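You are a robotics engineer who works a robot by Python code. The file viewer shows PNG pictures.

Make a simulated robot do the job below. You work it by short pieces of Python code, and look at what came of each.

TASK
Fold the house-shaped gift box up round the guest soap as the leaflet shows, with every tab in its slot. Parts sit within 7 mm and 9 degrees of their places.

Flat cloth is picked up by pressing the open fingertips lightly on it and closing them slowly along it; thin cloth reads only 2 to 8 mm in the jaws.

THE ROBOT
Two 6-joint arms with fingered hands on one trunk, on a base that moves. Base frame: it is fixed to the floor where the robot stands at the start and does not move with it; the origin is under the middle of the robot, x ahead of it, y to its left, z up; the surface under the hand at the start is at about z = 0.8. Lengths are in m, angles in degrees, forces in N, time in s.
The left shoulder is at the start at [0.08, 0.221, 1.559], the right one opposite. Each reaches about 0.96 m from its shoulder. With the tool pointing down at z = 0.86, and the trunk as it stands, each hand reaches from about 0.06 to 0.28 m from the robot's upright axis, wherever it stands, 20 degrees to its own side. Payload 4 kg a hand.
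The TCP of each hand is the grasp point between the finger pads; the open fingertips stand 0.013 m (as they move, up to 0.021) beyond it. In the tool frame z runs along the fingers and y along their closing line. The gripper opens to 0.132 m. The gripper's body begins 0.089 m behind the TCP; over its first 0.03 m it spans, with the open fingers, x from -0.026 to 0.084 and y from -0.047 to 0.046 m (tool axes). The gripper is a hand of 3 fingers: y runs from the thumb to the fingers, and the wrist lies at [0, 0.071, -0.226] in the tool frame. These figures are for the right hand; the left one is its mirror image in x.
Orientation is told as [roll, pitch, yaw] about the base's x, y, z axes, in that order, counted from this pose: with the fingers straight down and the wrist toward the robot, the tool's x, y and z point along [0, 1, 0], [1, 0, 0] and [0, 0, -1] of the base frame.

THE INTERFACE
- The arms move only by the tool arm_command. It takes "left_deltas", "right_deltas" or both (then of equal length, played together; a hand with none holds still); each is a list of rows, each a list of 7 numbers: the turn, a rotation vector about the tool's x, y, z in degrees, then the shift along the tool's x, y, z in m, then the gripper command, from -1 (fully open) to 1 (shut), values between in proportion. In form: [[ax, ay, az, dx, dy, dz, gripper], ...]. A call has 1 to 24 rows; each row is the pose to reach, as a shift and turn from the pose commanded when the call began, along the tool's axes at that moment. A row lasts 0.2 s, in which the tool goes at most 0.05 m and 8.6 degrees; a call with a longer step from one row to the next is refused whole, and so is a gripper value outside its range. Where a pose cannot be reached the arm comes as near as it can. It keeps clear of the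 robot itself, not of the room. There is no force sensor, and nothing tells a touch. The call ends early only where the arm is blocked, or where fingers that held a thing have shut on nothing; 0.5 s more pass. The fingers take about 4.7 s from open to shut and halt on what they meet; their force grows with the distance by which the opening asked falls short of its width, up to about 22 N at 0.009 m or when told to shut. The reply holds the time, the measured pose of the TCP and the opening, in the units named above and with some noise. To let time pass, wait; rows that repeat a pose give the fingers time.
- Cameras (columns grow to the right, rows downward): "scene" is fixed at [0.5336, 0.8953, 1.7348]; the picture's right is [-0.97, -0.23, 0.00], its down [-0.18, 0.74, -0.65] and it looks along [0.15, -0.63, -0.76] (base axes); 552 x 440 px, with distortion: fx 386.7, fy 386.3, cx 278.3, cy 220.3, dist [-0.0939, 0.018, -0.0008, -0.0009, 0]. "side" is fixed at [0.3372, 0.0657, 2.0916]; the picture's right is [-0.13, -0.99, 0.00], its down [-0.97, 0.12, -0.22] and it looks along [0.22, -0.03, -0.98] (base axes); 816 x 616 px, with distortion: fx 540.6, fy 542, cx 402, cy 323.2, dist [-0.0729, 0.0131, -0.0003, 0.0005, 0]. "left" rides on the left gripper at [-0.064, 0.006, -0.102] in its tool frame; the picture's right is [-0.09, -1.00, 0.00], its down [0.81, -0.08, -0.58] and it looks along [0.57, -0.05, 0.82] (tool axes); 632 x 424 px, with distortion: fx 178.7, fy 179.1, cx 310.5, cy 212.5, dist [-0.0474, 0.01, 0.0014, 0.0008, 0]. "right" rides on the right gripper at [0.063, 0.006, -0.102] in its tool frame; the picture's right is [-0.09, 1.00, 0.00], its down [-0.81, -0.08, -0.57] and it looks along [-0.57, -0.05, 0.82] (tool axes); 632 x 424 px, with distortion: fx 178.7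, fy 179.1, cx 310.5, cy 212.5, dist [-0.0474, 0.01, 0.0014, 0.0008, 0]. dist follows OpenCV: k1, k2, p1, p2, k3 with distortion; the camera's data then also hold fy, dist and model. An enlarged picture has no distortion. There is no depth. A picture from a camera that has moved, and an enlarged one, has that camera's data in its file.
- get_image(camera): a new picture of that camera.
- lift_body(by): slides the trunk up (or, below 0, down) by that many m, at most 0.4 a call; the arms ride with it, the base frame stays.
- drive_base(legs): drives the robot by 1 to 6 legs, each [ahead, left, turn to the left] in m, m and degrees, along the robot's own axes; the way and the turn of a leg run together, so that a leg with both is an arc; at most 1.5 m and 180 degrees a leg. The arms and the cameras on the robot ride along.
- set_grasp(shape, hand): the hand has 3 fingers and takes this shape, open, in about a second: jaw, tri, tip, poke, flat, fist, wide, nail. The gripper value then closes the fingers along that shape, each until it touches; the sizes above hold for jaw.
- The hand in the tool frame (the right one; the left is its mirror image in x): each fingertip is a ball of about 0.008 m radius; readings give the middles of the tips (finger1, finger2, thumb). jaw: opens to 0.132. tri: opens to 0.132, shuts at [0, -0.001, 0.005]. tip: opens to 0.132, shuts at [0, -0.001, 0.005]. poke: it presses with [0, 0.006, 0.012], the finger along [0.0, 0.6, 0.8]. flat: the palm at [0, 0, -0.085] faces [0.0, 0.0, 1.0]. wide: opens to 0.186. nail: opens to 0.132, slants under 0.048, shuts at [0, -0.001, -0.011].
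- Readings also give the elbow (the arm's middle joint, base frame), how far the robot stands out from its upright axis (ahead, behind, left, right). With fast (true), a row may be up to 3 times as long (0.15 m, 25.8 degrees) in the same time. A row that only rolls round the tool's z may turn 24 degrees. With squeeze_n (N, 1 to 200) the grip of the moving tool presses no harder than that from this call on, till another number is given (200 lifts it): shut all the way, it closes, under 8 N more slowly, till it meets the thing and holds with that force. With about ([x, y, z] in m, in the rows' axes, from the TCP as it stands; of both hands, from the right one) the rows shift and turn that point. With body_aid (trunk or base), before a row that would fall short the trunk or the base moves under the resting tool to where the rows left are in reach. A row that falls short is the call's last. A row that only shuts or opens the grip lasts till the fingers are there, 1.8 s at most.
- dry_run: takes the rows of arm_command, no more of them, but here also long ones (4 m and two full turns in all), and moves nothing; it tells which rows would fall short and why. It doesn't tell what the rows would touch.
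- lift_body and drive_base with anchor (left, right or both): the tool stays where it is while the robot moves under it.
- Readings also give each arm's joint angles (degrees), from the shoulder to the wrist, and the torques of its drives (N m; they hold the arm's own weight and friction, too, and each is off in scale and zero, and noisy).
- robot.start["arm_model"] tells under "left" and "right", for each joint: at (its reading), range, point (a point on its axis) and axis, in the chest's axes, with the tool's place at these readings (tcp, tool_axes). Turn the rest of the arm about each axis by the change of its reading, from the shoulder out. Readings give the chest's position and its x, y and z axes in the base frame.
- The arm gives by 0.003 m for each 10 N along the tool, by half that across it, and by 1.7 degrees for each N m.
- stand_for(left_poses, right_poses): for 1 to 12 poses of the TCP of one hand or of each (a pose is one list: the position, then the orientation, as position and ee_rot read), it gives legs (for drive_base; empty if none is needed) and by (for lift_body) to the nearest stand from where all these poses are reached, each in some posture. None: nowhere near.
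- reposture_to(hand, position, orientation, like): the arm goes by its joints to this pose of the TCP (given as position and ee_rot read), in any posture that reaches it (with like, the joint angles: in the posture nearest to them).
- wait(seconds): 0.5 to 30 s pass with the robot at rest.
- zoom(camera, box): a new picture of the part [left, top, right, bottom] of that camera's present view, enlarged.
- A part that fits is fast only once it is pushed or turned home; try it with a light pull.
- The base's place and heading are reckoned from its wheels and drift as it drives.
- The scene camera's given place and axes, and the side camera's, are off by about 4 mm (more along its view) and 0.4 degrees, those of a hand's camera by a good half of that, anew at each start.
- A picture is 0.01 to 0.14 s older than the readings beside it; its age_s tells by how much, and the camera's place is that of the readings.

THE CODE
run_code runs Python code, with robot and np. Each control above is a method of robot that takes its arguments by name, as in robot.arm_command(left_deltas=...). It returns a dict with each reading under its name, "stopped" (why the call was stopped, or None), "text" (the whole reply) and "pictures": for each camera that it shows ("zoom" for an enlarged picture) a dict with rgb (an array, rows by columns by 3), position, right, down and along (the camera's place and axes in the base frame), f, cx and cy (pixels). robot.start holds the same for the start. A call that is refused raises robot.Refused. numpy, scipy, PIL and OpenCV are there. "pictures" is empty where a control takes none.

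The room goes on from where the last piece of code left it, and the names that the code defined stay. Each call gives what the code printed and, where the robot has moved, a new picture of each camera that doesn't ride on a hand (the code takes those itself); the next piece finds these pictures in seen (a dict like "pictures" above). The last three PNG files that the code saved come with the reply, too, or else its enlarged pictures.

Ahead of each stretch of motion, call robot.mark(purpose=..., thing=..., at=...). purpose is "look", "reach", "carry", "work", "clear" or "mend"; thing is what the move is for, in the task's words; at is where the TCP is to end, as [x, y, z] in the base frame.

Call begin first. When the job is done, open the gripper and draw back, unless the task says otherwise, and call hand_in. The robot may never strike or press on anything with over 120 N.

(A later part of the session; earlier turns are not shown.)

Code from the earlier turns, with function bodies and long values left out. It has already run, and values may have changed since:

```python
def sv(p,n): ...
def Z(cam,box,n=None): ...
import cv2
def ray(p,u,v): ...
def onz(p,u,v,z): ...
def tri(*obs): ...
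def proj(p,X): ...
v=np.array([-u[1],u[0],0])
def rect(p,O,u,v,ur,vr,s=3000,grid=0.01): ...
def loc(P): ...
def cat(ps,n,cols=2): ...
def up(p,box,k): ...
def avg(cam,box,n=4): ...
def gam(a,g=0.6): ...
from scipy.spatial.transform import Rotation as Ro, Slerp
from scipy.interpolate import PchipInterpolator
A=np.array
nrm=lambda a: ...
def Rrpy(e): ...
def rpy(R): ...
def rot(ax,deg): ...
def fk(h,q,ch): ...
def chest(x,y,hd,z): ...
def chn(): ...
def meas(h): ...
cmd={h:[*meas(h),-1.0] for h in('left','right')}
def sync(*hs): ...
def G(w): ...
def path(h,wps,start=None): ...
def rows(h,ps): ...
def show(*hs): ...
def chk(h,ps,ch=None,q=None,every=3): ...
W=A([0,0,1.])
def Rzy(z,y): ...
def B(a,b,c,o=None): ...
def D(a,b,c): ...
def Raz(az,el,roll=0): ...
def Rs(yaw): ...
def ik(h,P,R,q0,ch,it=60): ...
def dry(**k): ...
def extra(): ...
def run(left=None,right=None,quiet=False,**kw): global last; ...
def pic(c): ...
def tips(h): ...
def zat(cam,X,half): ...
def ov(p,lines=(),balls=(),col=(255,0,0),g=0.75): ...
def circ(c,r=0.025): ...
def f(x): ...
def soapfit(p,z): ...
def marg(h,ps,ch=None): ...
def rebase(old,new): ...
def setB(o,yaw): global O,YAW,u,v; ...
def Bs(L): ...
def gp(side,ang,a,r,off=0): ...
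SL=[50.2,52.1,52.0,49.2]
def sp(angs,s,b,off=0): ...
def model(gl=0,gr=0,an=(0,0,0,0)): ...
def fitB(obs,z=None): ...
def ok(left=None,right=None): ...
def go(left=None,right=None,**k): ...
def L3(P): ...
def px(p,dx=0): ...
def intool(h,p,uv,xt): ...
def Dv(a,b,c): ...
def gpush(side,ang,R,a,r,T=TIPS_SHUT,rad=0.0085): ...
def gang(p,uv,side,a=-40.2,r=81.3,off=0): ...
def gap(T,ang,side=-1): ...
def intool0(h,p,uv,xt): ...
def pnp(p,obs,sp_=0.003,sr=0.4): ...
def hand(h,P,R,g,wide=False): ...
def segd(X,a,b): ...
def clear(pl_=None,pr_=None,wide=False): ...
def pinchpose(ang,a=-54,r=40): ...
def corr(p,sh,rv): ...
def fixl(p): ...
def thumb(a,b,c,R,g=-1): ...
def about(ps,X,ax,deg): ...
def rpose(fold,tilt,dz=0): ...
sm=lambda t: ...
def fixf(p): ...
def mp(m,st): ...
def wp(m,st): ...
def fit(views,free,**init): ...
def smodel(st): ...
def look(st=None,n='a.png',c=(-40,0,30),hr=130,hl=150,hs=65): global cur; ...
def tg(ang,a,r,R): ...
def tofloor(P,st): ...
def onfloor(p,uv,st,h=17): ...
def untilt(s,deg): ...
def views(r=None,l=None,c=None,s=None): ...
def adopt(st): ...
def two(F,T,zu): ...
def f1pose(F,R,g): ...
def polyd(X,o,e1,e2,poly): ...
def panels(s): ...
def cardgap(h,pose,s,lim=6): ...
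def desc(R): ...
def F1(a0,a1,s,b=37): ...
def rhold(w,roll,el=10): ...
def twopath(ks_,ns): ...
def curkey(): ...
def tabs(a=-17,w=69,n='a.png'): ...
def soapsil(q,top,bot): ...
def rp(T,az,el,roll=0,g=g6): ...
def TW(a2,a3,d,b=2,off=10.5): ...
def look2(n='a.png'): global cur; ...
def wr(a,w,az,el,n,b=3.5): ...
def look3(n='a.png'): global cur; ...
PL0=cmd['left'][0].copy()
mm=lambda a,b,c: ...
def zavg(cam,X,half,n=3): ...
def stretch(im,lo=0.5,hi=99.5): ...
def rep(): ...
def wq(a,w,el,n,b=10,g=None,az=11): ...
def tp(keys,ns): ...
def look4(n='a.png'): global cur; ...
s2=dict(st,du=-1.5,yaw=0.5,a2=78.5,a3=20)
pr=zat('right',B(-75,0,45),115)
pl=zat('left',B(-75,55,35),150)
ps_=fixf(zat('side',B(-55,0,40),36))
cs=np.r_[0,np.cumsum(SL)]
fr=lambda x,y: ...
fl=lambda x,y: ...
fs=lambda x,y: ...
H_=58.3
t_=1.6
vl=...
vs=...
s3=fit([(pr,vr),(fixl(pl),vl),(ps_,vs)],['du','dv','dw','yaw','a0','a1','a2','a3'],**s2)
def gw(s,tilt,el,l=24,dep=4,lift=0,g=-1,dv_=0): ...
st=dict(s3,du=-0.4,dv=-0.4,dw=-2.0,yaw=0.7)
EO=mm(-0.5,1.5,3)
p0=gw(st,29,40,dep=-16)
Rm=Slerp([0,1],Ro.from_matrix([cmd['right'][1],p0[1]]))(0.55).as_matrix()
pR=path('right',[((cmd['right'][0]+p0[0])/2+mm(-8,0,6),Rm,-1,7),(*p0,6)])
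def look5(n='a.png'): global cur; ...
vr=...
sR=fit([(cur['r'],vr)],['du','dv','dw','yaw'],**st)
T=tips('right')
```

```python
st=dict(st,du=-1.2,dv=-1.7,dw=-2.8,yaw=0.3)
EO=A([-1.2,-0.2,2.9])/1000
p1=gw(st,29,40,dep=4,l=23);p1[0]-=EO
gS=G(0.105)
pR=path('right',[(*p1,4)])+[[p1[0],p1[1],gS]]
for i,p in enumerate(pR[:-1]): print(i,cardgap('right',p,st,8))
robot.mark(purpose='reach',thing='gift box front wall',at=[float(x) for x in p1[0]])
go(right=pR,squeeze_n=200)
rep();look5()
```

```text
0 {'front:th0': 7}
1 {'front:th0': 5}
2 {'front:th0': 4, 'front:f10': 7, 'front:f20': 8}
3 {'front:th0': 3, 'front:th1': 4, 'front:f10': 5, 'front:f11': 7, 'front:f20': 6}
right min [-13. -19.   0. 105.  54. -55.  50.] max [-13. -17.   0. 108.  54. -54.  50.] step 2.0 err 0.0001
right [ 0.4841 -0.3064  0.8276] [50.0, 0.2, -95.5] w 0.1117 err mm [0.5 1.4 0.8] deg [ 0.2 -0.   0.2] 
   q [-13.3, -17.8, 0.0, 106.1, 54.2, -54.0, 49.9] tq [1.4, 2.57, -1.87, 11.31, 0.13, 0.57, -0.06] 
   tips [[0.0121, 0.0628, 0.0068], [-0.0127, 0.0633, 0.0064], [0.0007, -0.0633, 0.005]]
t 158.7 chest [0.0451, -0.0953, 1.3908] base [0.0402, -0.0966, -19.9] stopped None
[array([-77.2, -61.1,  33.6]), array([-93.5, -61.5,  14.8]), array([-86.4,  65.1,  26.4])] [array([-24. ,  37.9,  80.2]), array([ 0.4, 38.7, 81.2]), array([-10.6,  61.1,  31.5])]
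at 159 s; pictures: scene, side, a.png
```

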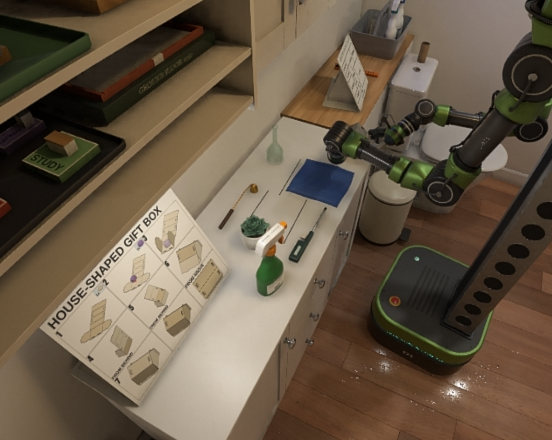

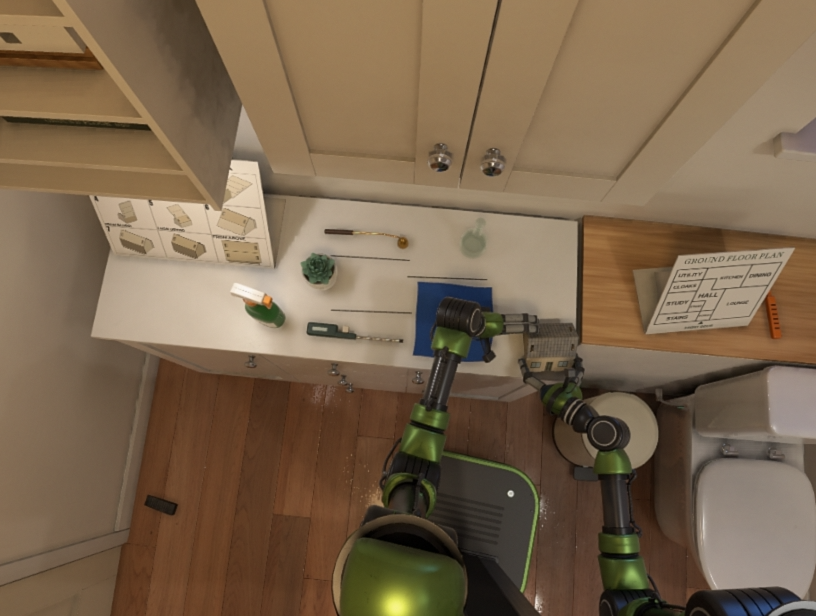

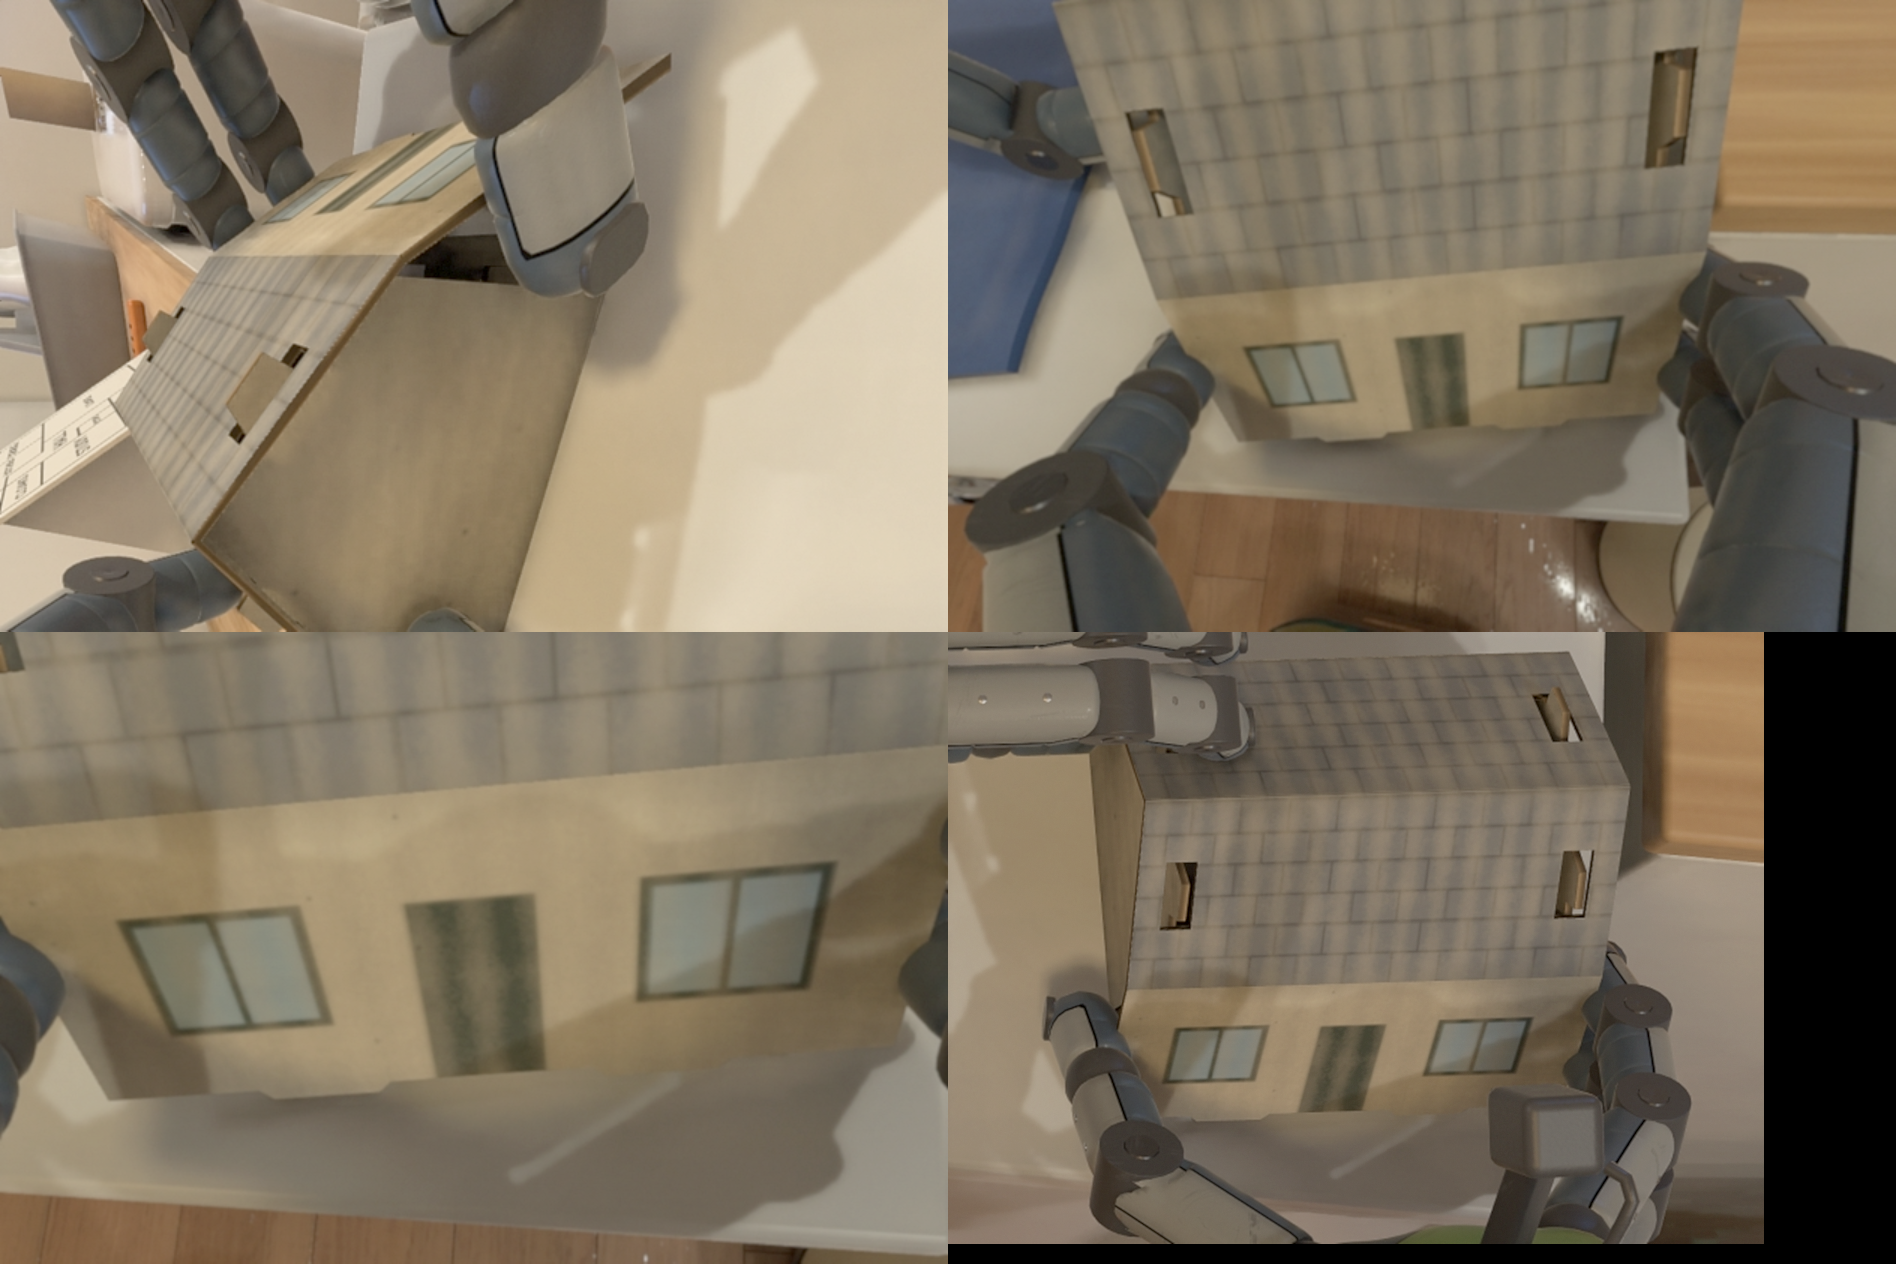

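```python
Eh=wp(('s',cs[3],0,0),st)-A([0.5,1.4,0.8])/1000
PG,RG=cmd['right'][0].copy(),cmd['right'][1].copy();vax=rot(W,st['yaw'])@v;gS=G(0.101)
def sw(ang,du_,dw_,g=None):
    Q=rot(-vax,ang);return [Eh+Q@(PG-Eh)+mm(du_,0,dw_),Q@RG,gS if g is None else g]
def swp(keys,ns):
    ts=np.r_[0,np.cumsum(ns)];return [sw(*k) for k in PchipInterpolator(ts,A(keys,float))(np.arange(1,ts[-1]+1))]
kk=(19,-2.5,4)
pR=swp([(0,0,0),(16,-0.5,1),kk],[5,4]);pL=path('left',[(PL0+mm(1,0,-1.5),None,None,4),(None,None,None,5)])
clear(pL,pR)
robot.mark(purpose='work',thing='gift box front wall',at=[float(x) for x in pR[-1][0]])
go(left=pL,right=pR)
rep()
def look6(n='a.png'):
    global cur
    cur=dict(l=zat('left',B(-70,55,35),135),r=zat('right',B(-80,0,40),185),s=fixf(zat('side',B(-70,0,40),40)),r2=zat('right',B(-88,0,3),80))
    cat([cv2.resize(gam(cur[k]['rgb'],.65),None,fx=1.5,fy=1.5) for k in('l','r','r2')]+[gam(cur['s']['rgb'],.7)],n)
look6()
```

```text
{'left table': (16.9, 'th2', 3), 'left flask': (167.9, 'palm', 0), 'right table': (4.0, 'f20', 3), 'right flask': (268.7, 'th0', 5), 'sign': (194.9, 'f10', 4), 'hands': (51.8, 'th0/th0', 6)}
left min [ -4.   6.   0.  88.  24. -84. -73.] max [ -4.   6.   0.  88.  24. -84. -73.] step 1.0 err 0.0002
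right min [-13. -20.   0.  96.  59. -50.  11.] max [-13. -18.   0. 103.  81. -42.  42.] step 8.0 err 0.0002
left [ 0.5679 -0.2628  0.8569] [5.6, -66.0, -100.6] w 0.0377 err mm [ 2.3 -2.1  2.8] deg [0.2 0.6 0.6] 
   q [-3.9, 5.9, 0.0, 89.0, 24.1, -84.5, -72.4] tq [-3.72, 6.4, -2.29, 3.92, -0.89, -0.3, -0.03] 
   tips [[-0.0115, 0.0264, 0.0053], [0.0128, 0.0262, 0.0041], [-0.0001, -0.0279, 0.0038]]
right [ 0.4877 -0.3066  0.8306] [69.0, 0.0, -95.3] w 0.1109 err mm [-1.   1.7  2.2] deg [-0.   0.   0.4] 
   q [-13.2, -20.4, 0.0, 97.4, 80.3, -42.0, 12.1] tq [2.22, 3.42, -1.93, 14.44, 0.86, 0.27, -0.47] 
   tips [[0.012, 0.0628, 0.0062], [-0.0127, 0.0633, 0.0064], [0.0009, -0.0616, 0.0044]]
t 161.6 chest [0.045, -0.0953, 1.3908] base [0.0401, -0.0966, -19.9] stopped None
[array([-76.3, -60.8,  40.9]), array([-85. , -61.4,  17.7]), array([-82.9,  63.5,  31.2])] [array([-23.7,  37.8,  79.7]), array([ 0.6, 39.1, 81. ]), array([-10.5,  61.3,  31.2])]
at 162 s; pictures: scene, side, a.png
```

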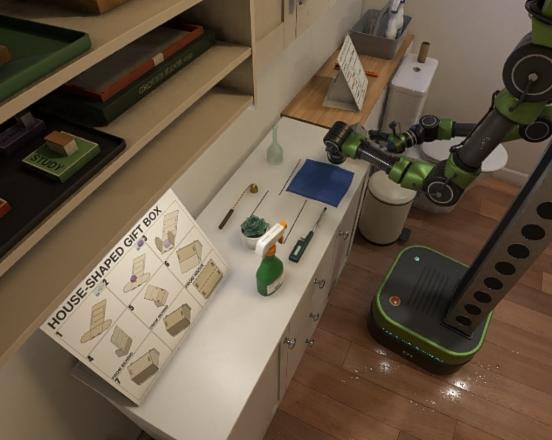

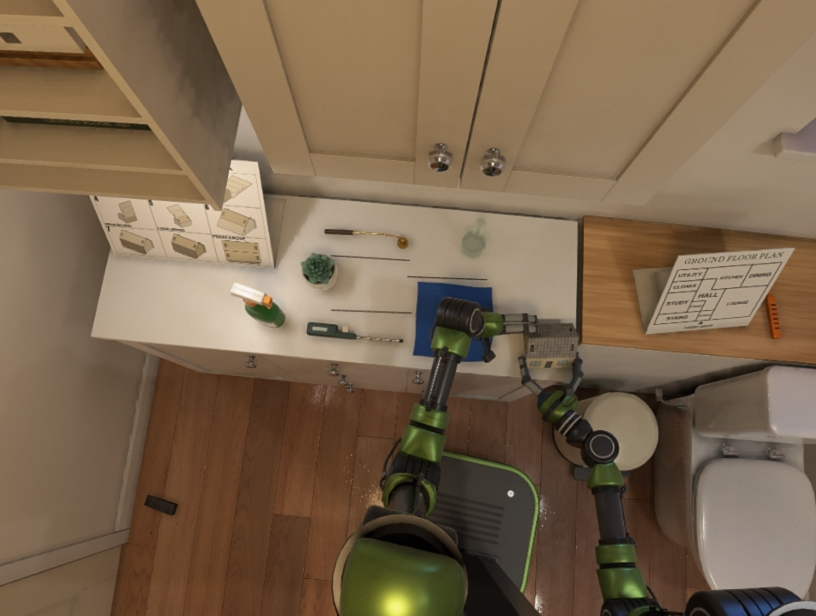

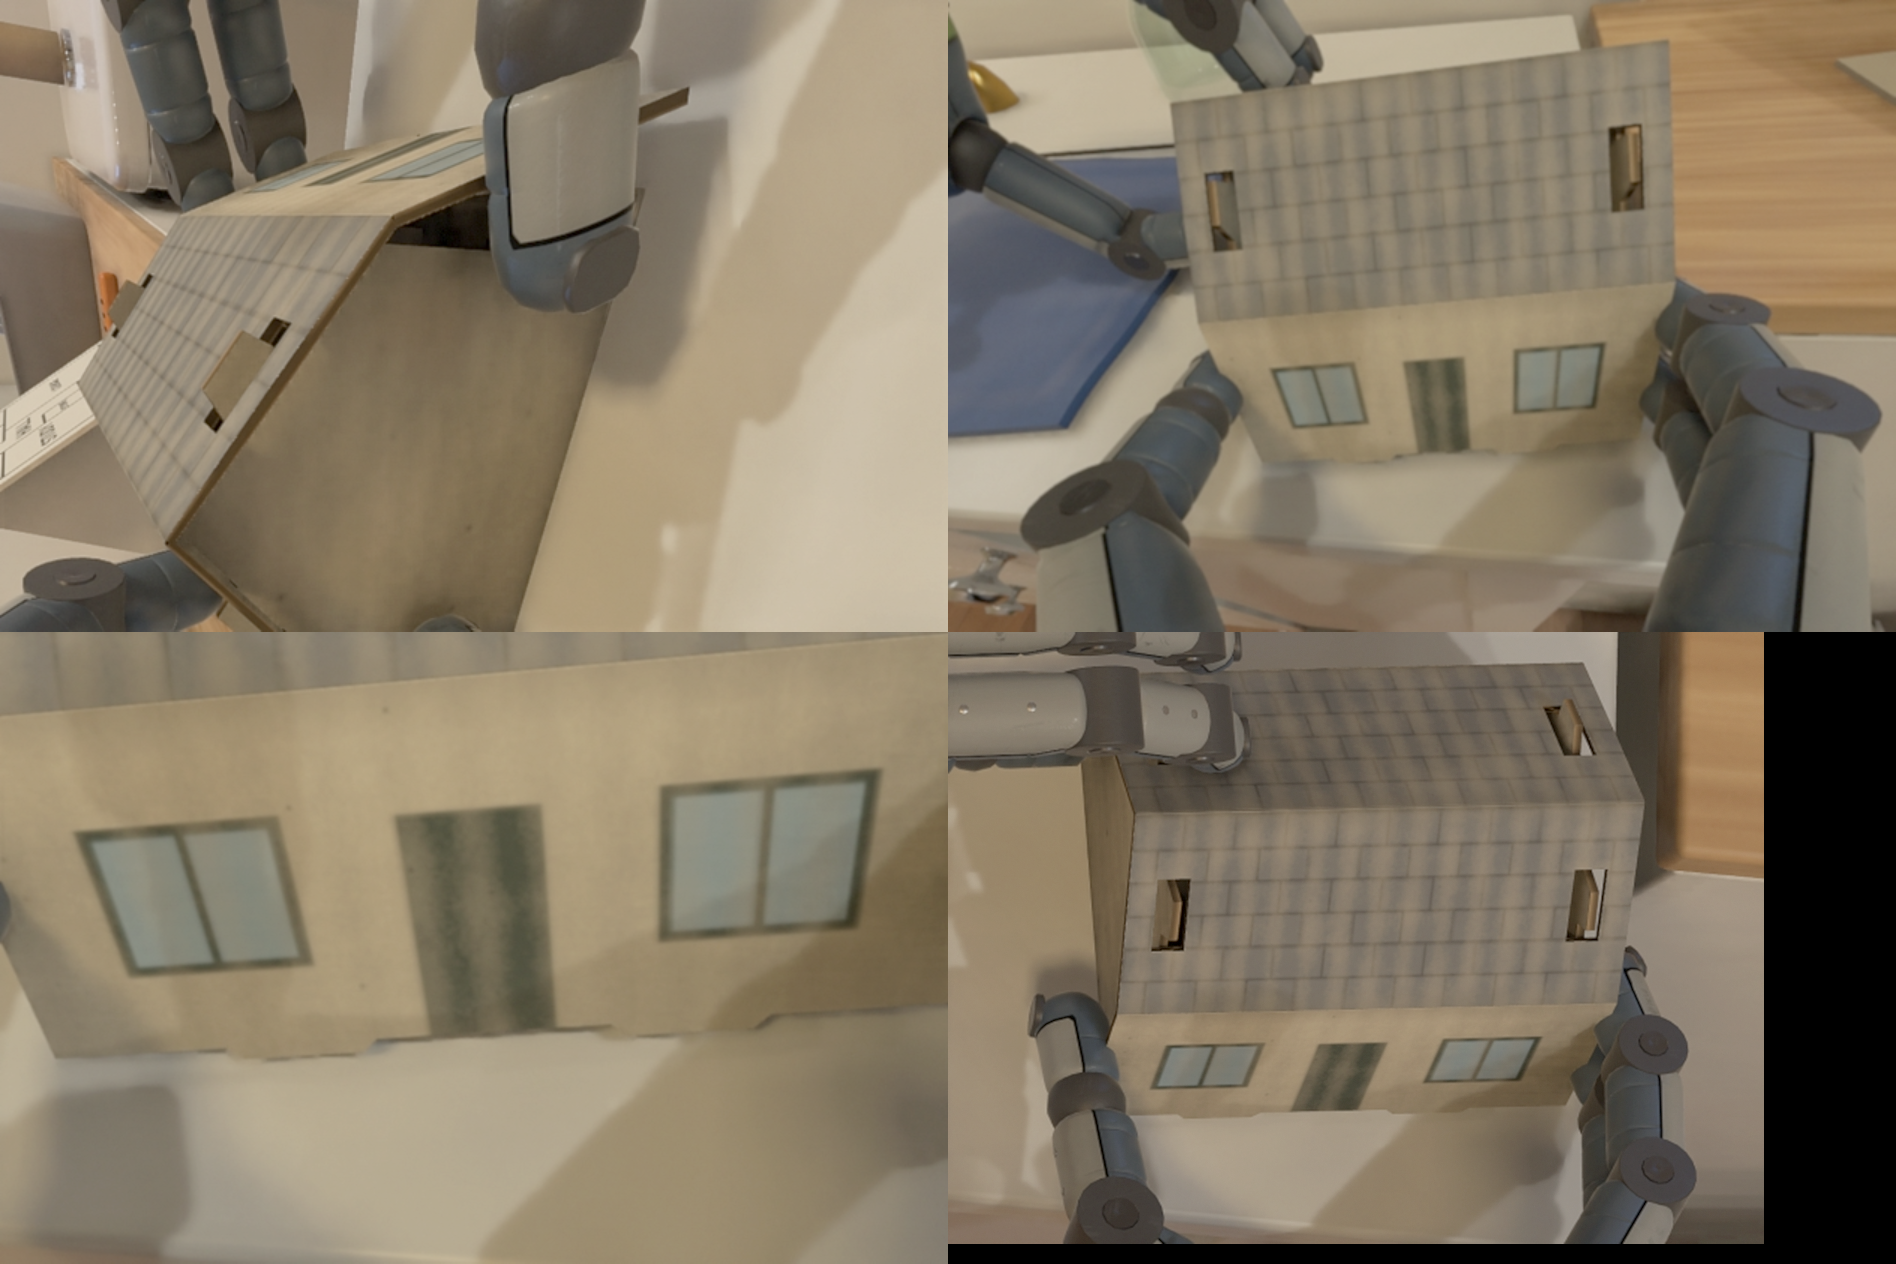

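```python
l1=zat('left',B(-68,55,58),70);l2=zat('left',B(-80,55,0),80);r1=zat('right',B(-90,-45,0),40);r2=zat('right',B(-90,45,0),40)
cat([cv2.resize(stretch(gam(p['rgb'],.7)),None,fx=1.5,fy=1.5,interpolation=cv2.INTER_CUBIC) for p in(l1,l2,r2,r1)],'a.png')
f0=lambda x,y:((x-.25)/1.5,(y-.25)/1.5)
vl=[(('s',cs[4],H_,t_),f0(688,87)),(('s',cs[3],H_,t_),f0(392,215)),(('s',cs[3],-H_,t_),f0(180,215)),(('s',cs[2]+.01,H_,t_),f0(168,541)),(('s',cs[2]+.01,-H_,t_),f0(78,385)),(('f',-88.4,50.7),f0(640,188))]
vr=[(('s',cs[4],H_,t_),fl(1260,462)),(('s',cs[3],H_,t_),fl(1198,323)),(('s',cs[3],-H_,t_),fl(1675,280)),(('s',cs[2]+.01,H_,t_),fl(1171,103)),(('s',cs[2]+.01,-H_,t_),fl(1668,41))]
vs=[(('s',cs[4],-H_,t_),fs(1566,1105)),(('s',cs[3],H_,t_),fs(1119,1014)),(('s',cs[3],-H_,t_),fs(1617,1002)),(('s',cs[2]+.01,H_,t_),fs(1136,814)),(('s',cs[2]+.01,-H_,t_),fs(1644,801)),(('s',cs[1]+.01,-H_,t_),fs(1581,661))]
s4=fit([(cur['r'],vr),(fixl(cur['l']),vl),(cur['s'],vs)],['du','dv','dw','yaw','roll','tilt','a2','a3'],**st)
```

```text
{'du': -3.1, 'dv': -1.8, 'dw': -1.2, 'yaw': -0.4, 'roll': -0.6, 'tilt': -0.9, 'a2': 79.4, 'a3': 31.2}
res [ 0  0 -2 -2  0 -1  0  0  0  1  0  0 -3  1 -2  2  0 -1  1  0  3  0  0  0 -1  0  1 -1 -1  1  0  1  1 -1]
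cams [-0.1  0.2  0.6  0.1  0.  -0.   0.5 -0.9 -2.7  0.2  0.1  0.1 -0.4  0.5  0.9 -0.1 -0.  -0.1]
at 162 s; pictures: a.png
```

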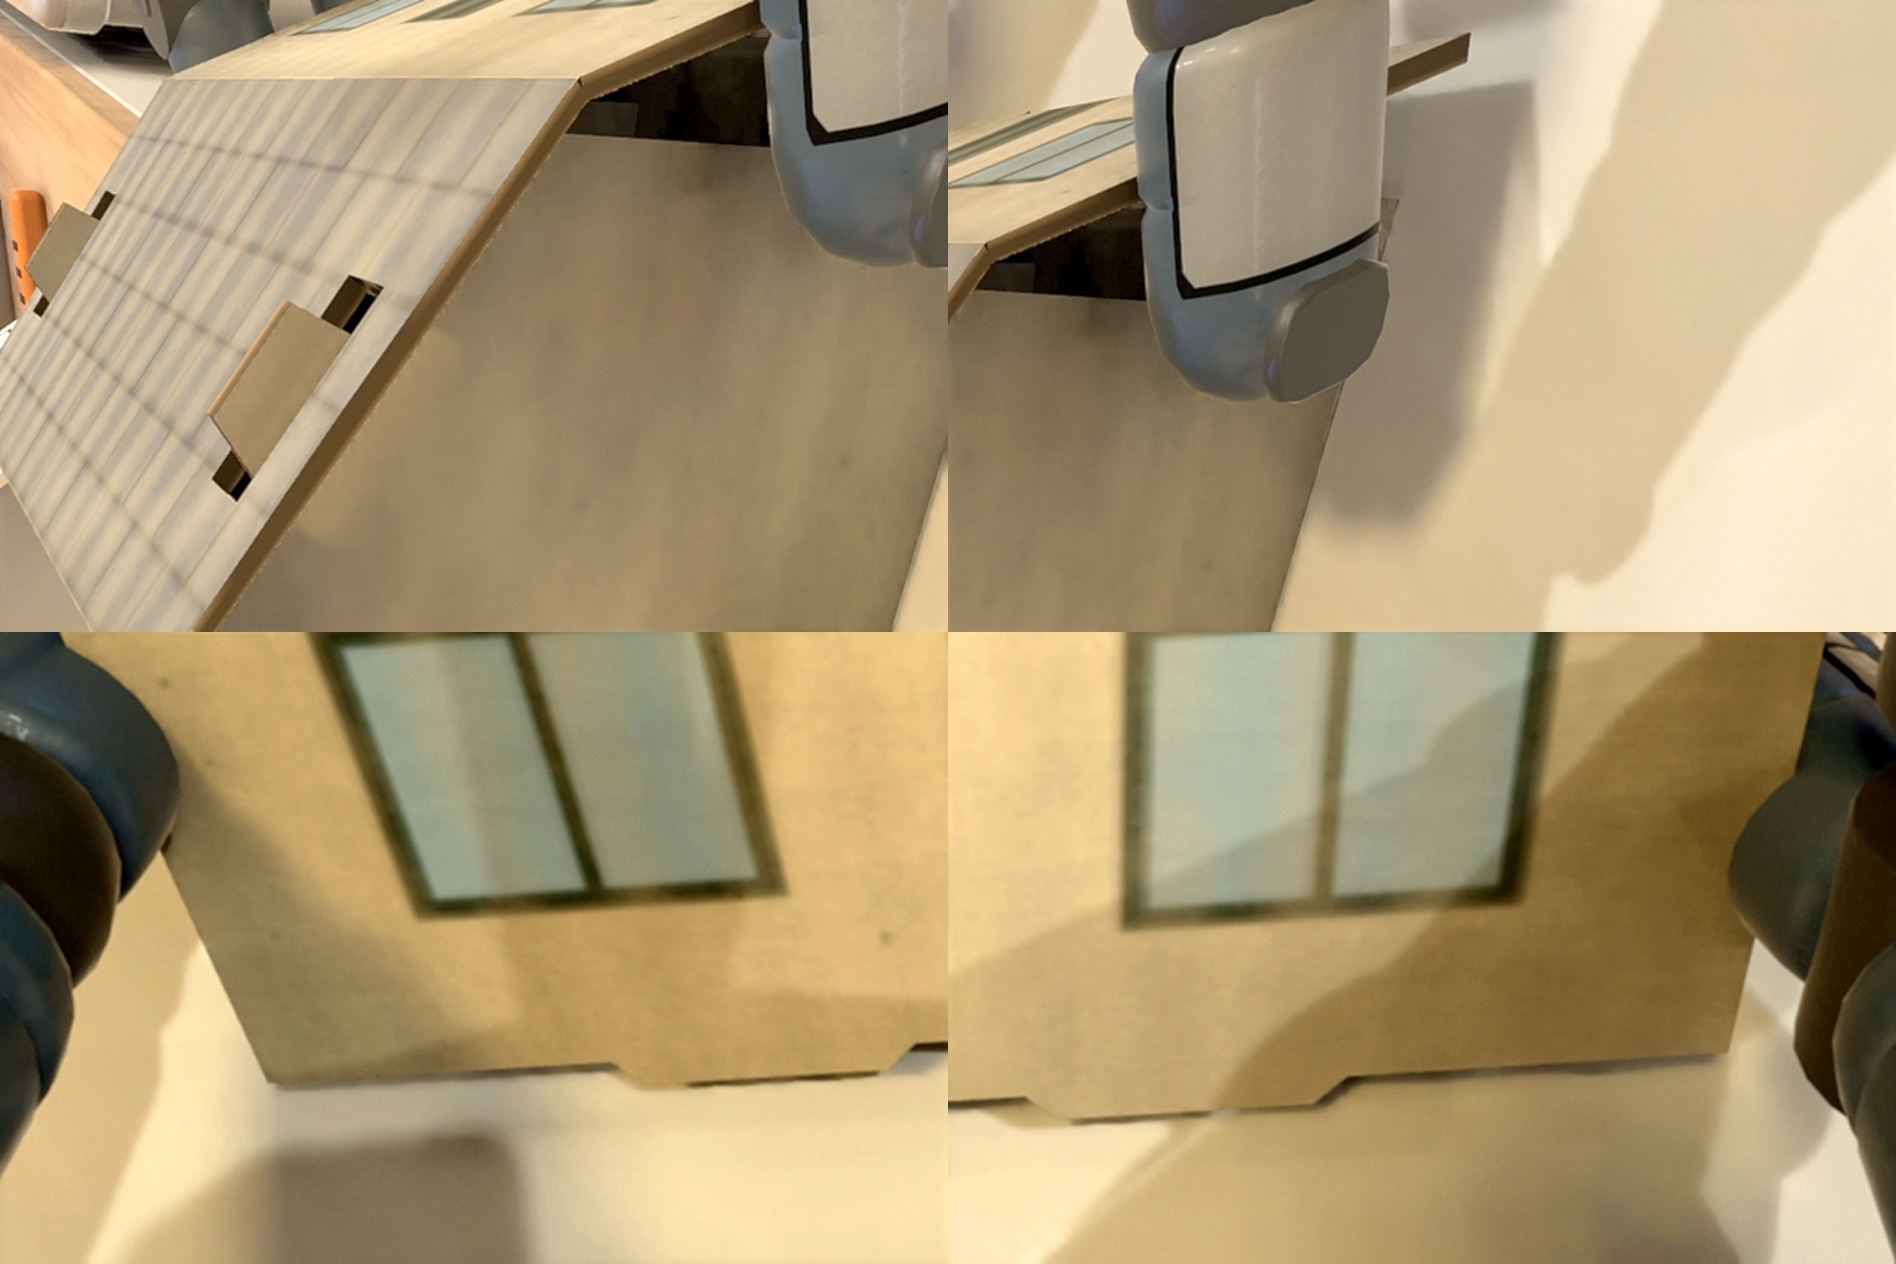

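```python
k2=(30,-0.5,7)
pR=swp([kk,(23,-2.3,6.3),k2],[3,4]);kk=k2
clear(None,pR)
robot.mark(purpose='work',thing='gift box front wall',at=[float(x) for x in pR[-1][0]])
go(right=pR)
rep();show('left')
def look7(n='a.png'):
    global cur
    cur=dict(l=zat('left',B(-70,55,35),135),l1=zat('left',B(-68,55,58),70),s=fixf(zat('side',B(-70,0,40),40)),r2=zat('right',B(-88,0,10),95))
    cat([cv2.resize(gam(cur[k]['rgb'],.65),None,fx=1.5,fy=1.5) for k in('l','l1','r2')]+[gam(cur['s']['rgb'],.7)],n)
look7()
```

```text
{'right table': (-1.5, 'wrist', 6), 'right flask': (263.1, 'th0', 6), 'sign': (193.8, 'f20', 6), 'hands': (45.9, 'th0/th0', 6)}
right min [-13. -20.   0.  88.  83. -42. -15.] max [-13. -18.   0.  96. 101. -41.   9.] step 5.0 err 0.0000
right [ 0.4925 -0.3081  0.8321] [80.1, -0.3, -95.7] w 0.1109 err mm [-2.7  0.8  0.8] deg [-0.3 -0.1 -0. ] 
   q [-13.0, -19.0, 0.0, 89.1, 100.8, -42.2, -15.0] tq [2.7, 6.47, -1.69, 14.73, 1.3, -0.09, -0.61] 
   tips [[0.012, 0.0628, 0.0062], [-0.0127, 0.0633, 0.0064], [0.0009, -0.0616, 0.0044]]
t 163.7 chest [0.0447, -0.0952, 1.3909] base [0.0401, -0.0966, -19.9] stopped None
[array([-73.7, -61.9,  44.5]), array([-77.8, -62.5,  20.1]), array([-77.5,  62.5,  33.2])] [array([-23.1,  36.4,  80.4]), array([ 1.3, 38.8, 80.8]), array([-9.9, 60.9, 31. ])]
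left [ 0.5685 -0.2632  0.8567] [5.2, -66.1, -100.2] w 0.0373 err mm [ 2.9 -2.5  2.6] deg [0.2 0.8 0.6] 
   q [-3.9, 5.9, 0.0, 88.8, 24.2, -84.3, -72.2] tq [-4.12, 4.26, -1.71, 3.22, -0.99, -0.78, -0.36] 
   tips [[-0.0116, 0.0276, 0.006], [0.0128, 0.0262, 0.0041], [-0.0001, -0.0279, 0.0038]]
t 163.7 chest [0.0447, -0.0952, 1.3909] base [0.0401, -0.0966, -19.9] stopped None
at 164 s; pictures: scene, side, a.png
```

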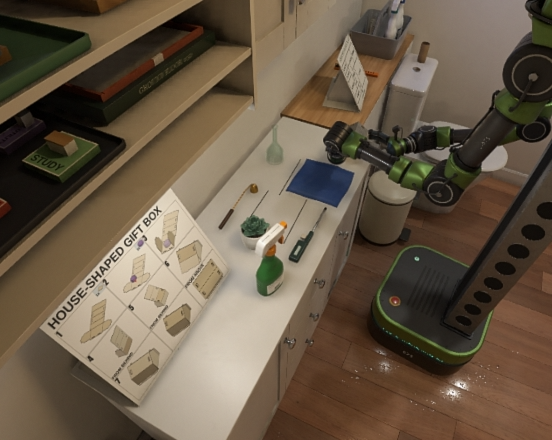

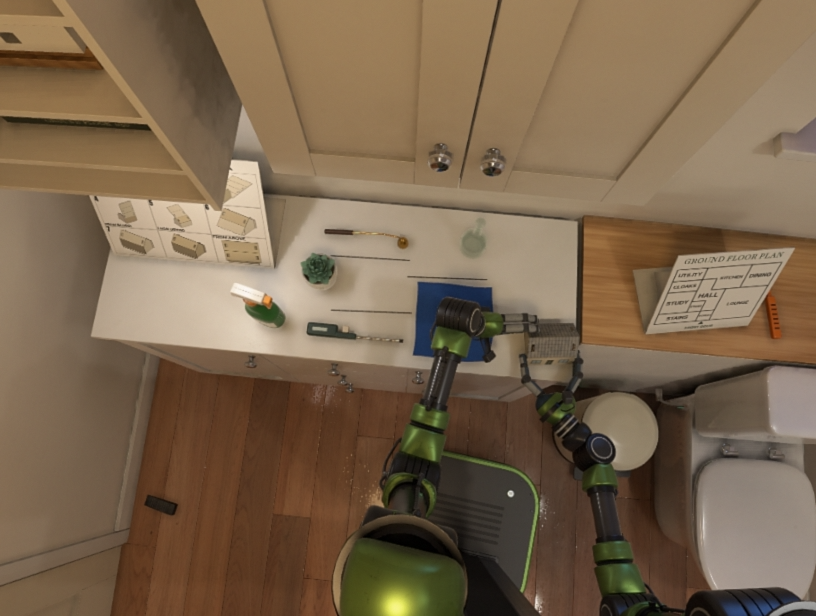

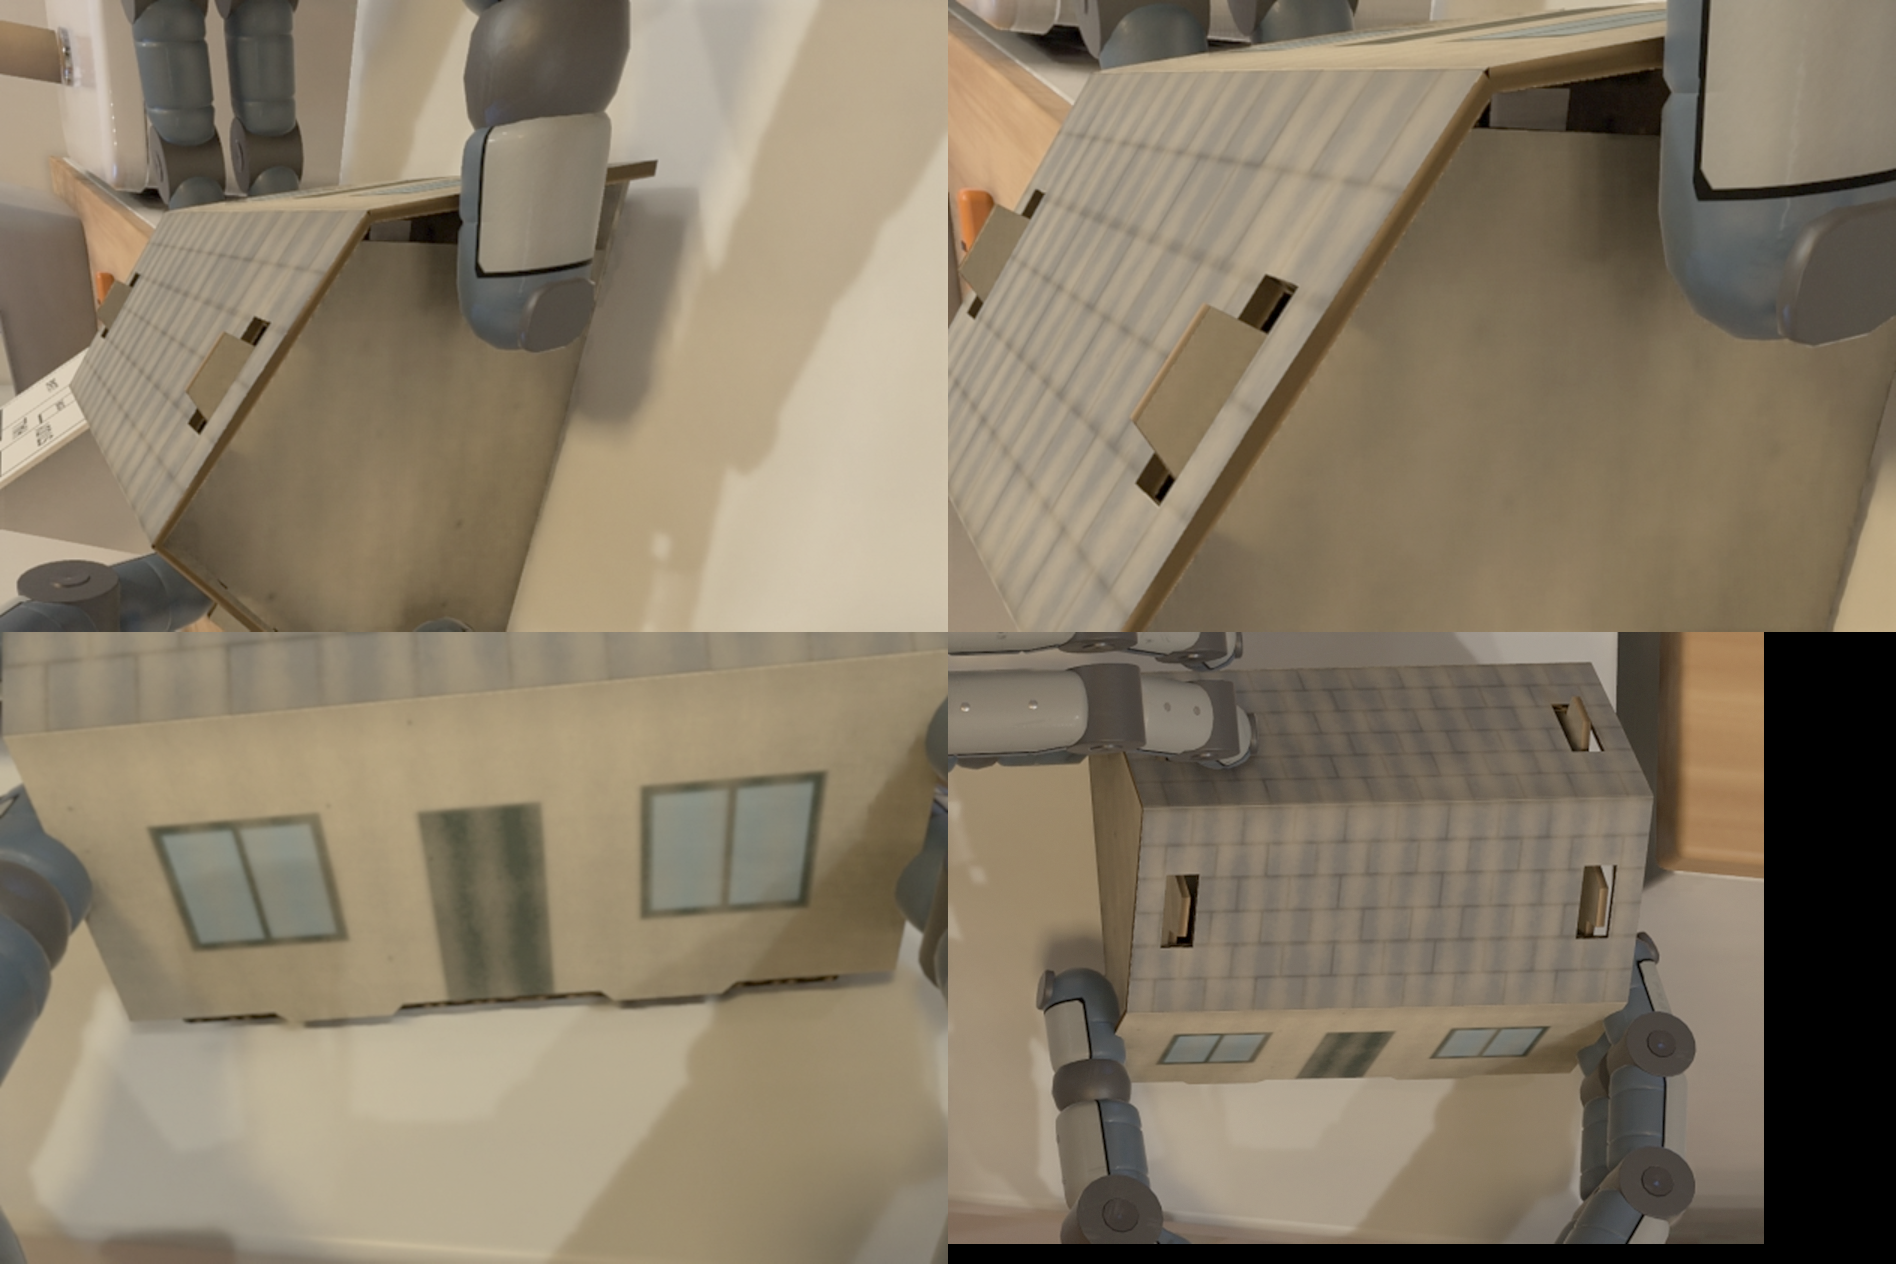

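```python
def lipz(n='a.png'):
    l2=zat('left',B(-88,55,3),30);r1=zat('right',B(-90,-42,2),28);r2=zat('right',B(-90,42,2),28);r3=zat('right',B(-90,0,2),28)
    cat([cv2.resize(stretch(gam(p['rgb'],.6)),None,fx=1.5,fy=1.5,interpolation=cv2.INTER_CUBIC) for p in(l2,r3,r2,r1)],n)
    print(L3(A(r1['position'])),r1['f'],r3['f'])
lipz()
```

```text
[-173.3   -7.9  111.6] 1985.3 1979.3
at 164 s; pictures: a.png
```

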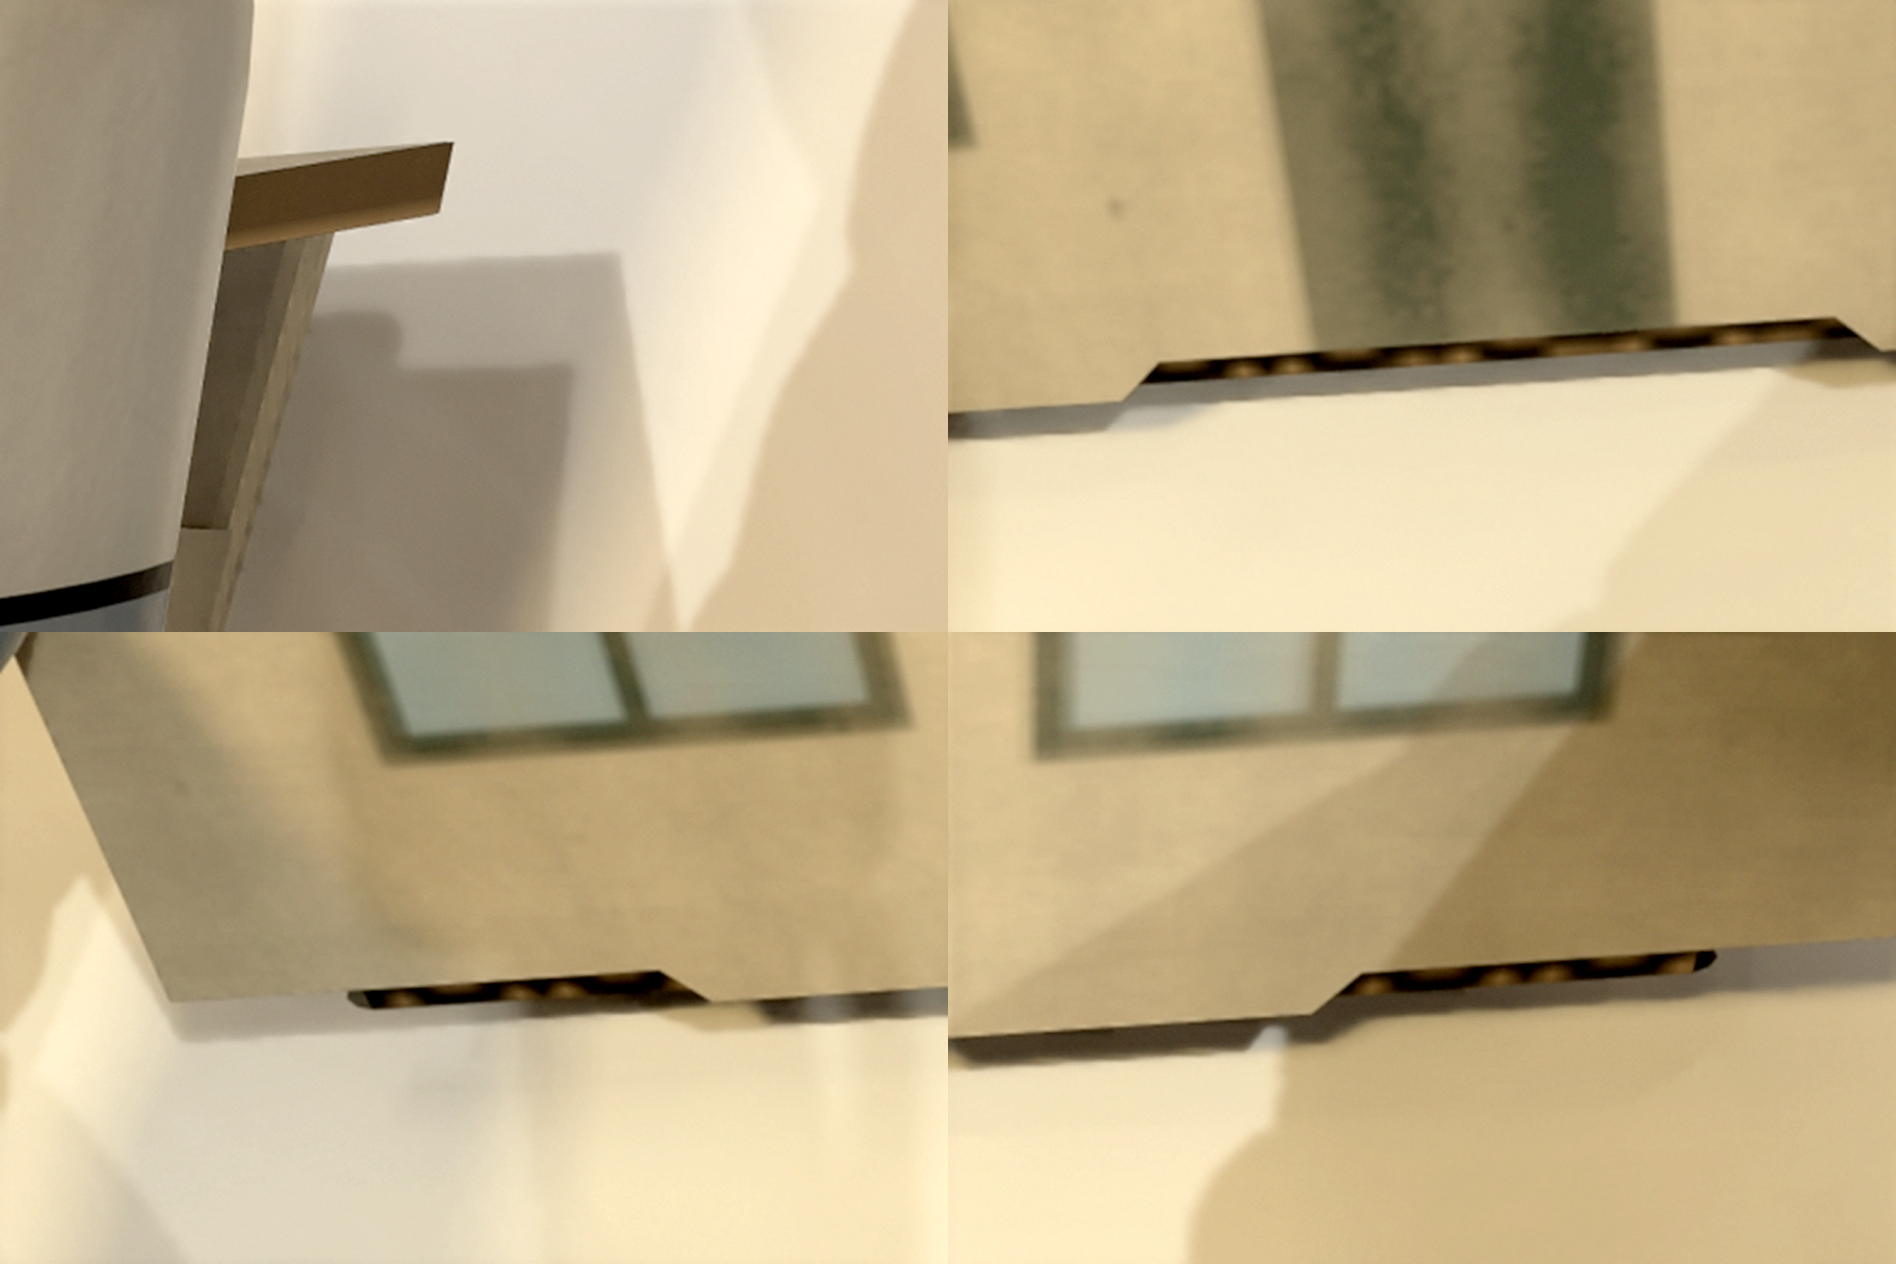

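```python
k2=(31,-5,8.5)
pR=swp([kk,k2],[5]);kk=k2
pL=path('left',[(PL0+mm(1,0,-4.5),None,None,4),(None,None,None,1)])
robot.mark(purpose='work',thing='gift box front wall',at=[float(x) for x in pR[-1][0]])
go(left=pL,right=pR)
rep()
look7();lipz('b.png')
```

```text
left min [ -4.   6.   0.  88.  24. -83. -74.] max [ -4.   6.   0.  88.  24. -83. -74.] step 1.0 err 0.0001
right min [-13. -19.   0.  88. 101. -43. -17.] max [-13. -18.   0.  88. 103. -42. -15.] step 1.0 err 0.0001
left [ 0.5682 -0.2627  0.8546] [5.4, -66.3, -100.2] w 0.0359 err mm [ 2.6 -2.   3.5] deg [-0.   0.8  0.8] 
   q [-3.9, 6.0, 0.0, 88.5, 24.2, -84.1, -72.3] tq [-4.52, 3.22, -1.82, 2.57, -1.63, -0.68, -0.25] 
   tips [[-0.0118, 0.0285, 0.0048], [0.0128, 0.0262, 0.0041], [-0.0004, -0.0276, 0.0049]]
right [ 0.4897 -0.3067  0.8355] [80.9, -0.1, -95.4] w 0.1109 err mm [-1.5  1.8  2.7] deg [-0.1  0.1  0.3] 
   q [-13.1, -19.3, 0.0, 89.1, 102.0, -42.5, -16.7] tq [1.6, 4.79, -1.23, 15.63, 1.15, -0.31, -0.65] 
   tips [[0.012, 0.0628, 0.0062], [-0.0127, 0.0633, 0.0064], [0.0009, -0.0616, 0.0044]]
t 165.4 chest [0.0445, -0.0951, 1.3909] base [0.0401, -0.0966, -19.9] stopped None
[array([-76.5, -60.8,  47.8]), array([-80.2, -61.3,  23.4]), array([-80.7,  63.6,  36.9])] [array([-23.7,  37.6,  79.6]), array([ 0.9, 39.4, 78.7]), array([-10.5,  60.2,  28.7])]
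[-177.4   -7.6  111.9] 1961.7 1979.3
at 165 s; pictures: scene, side, a.png, b.png
```

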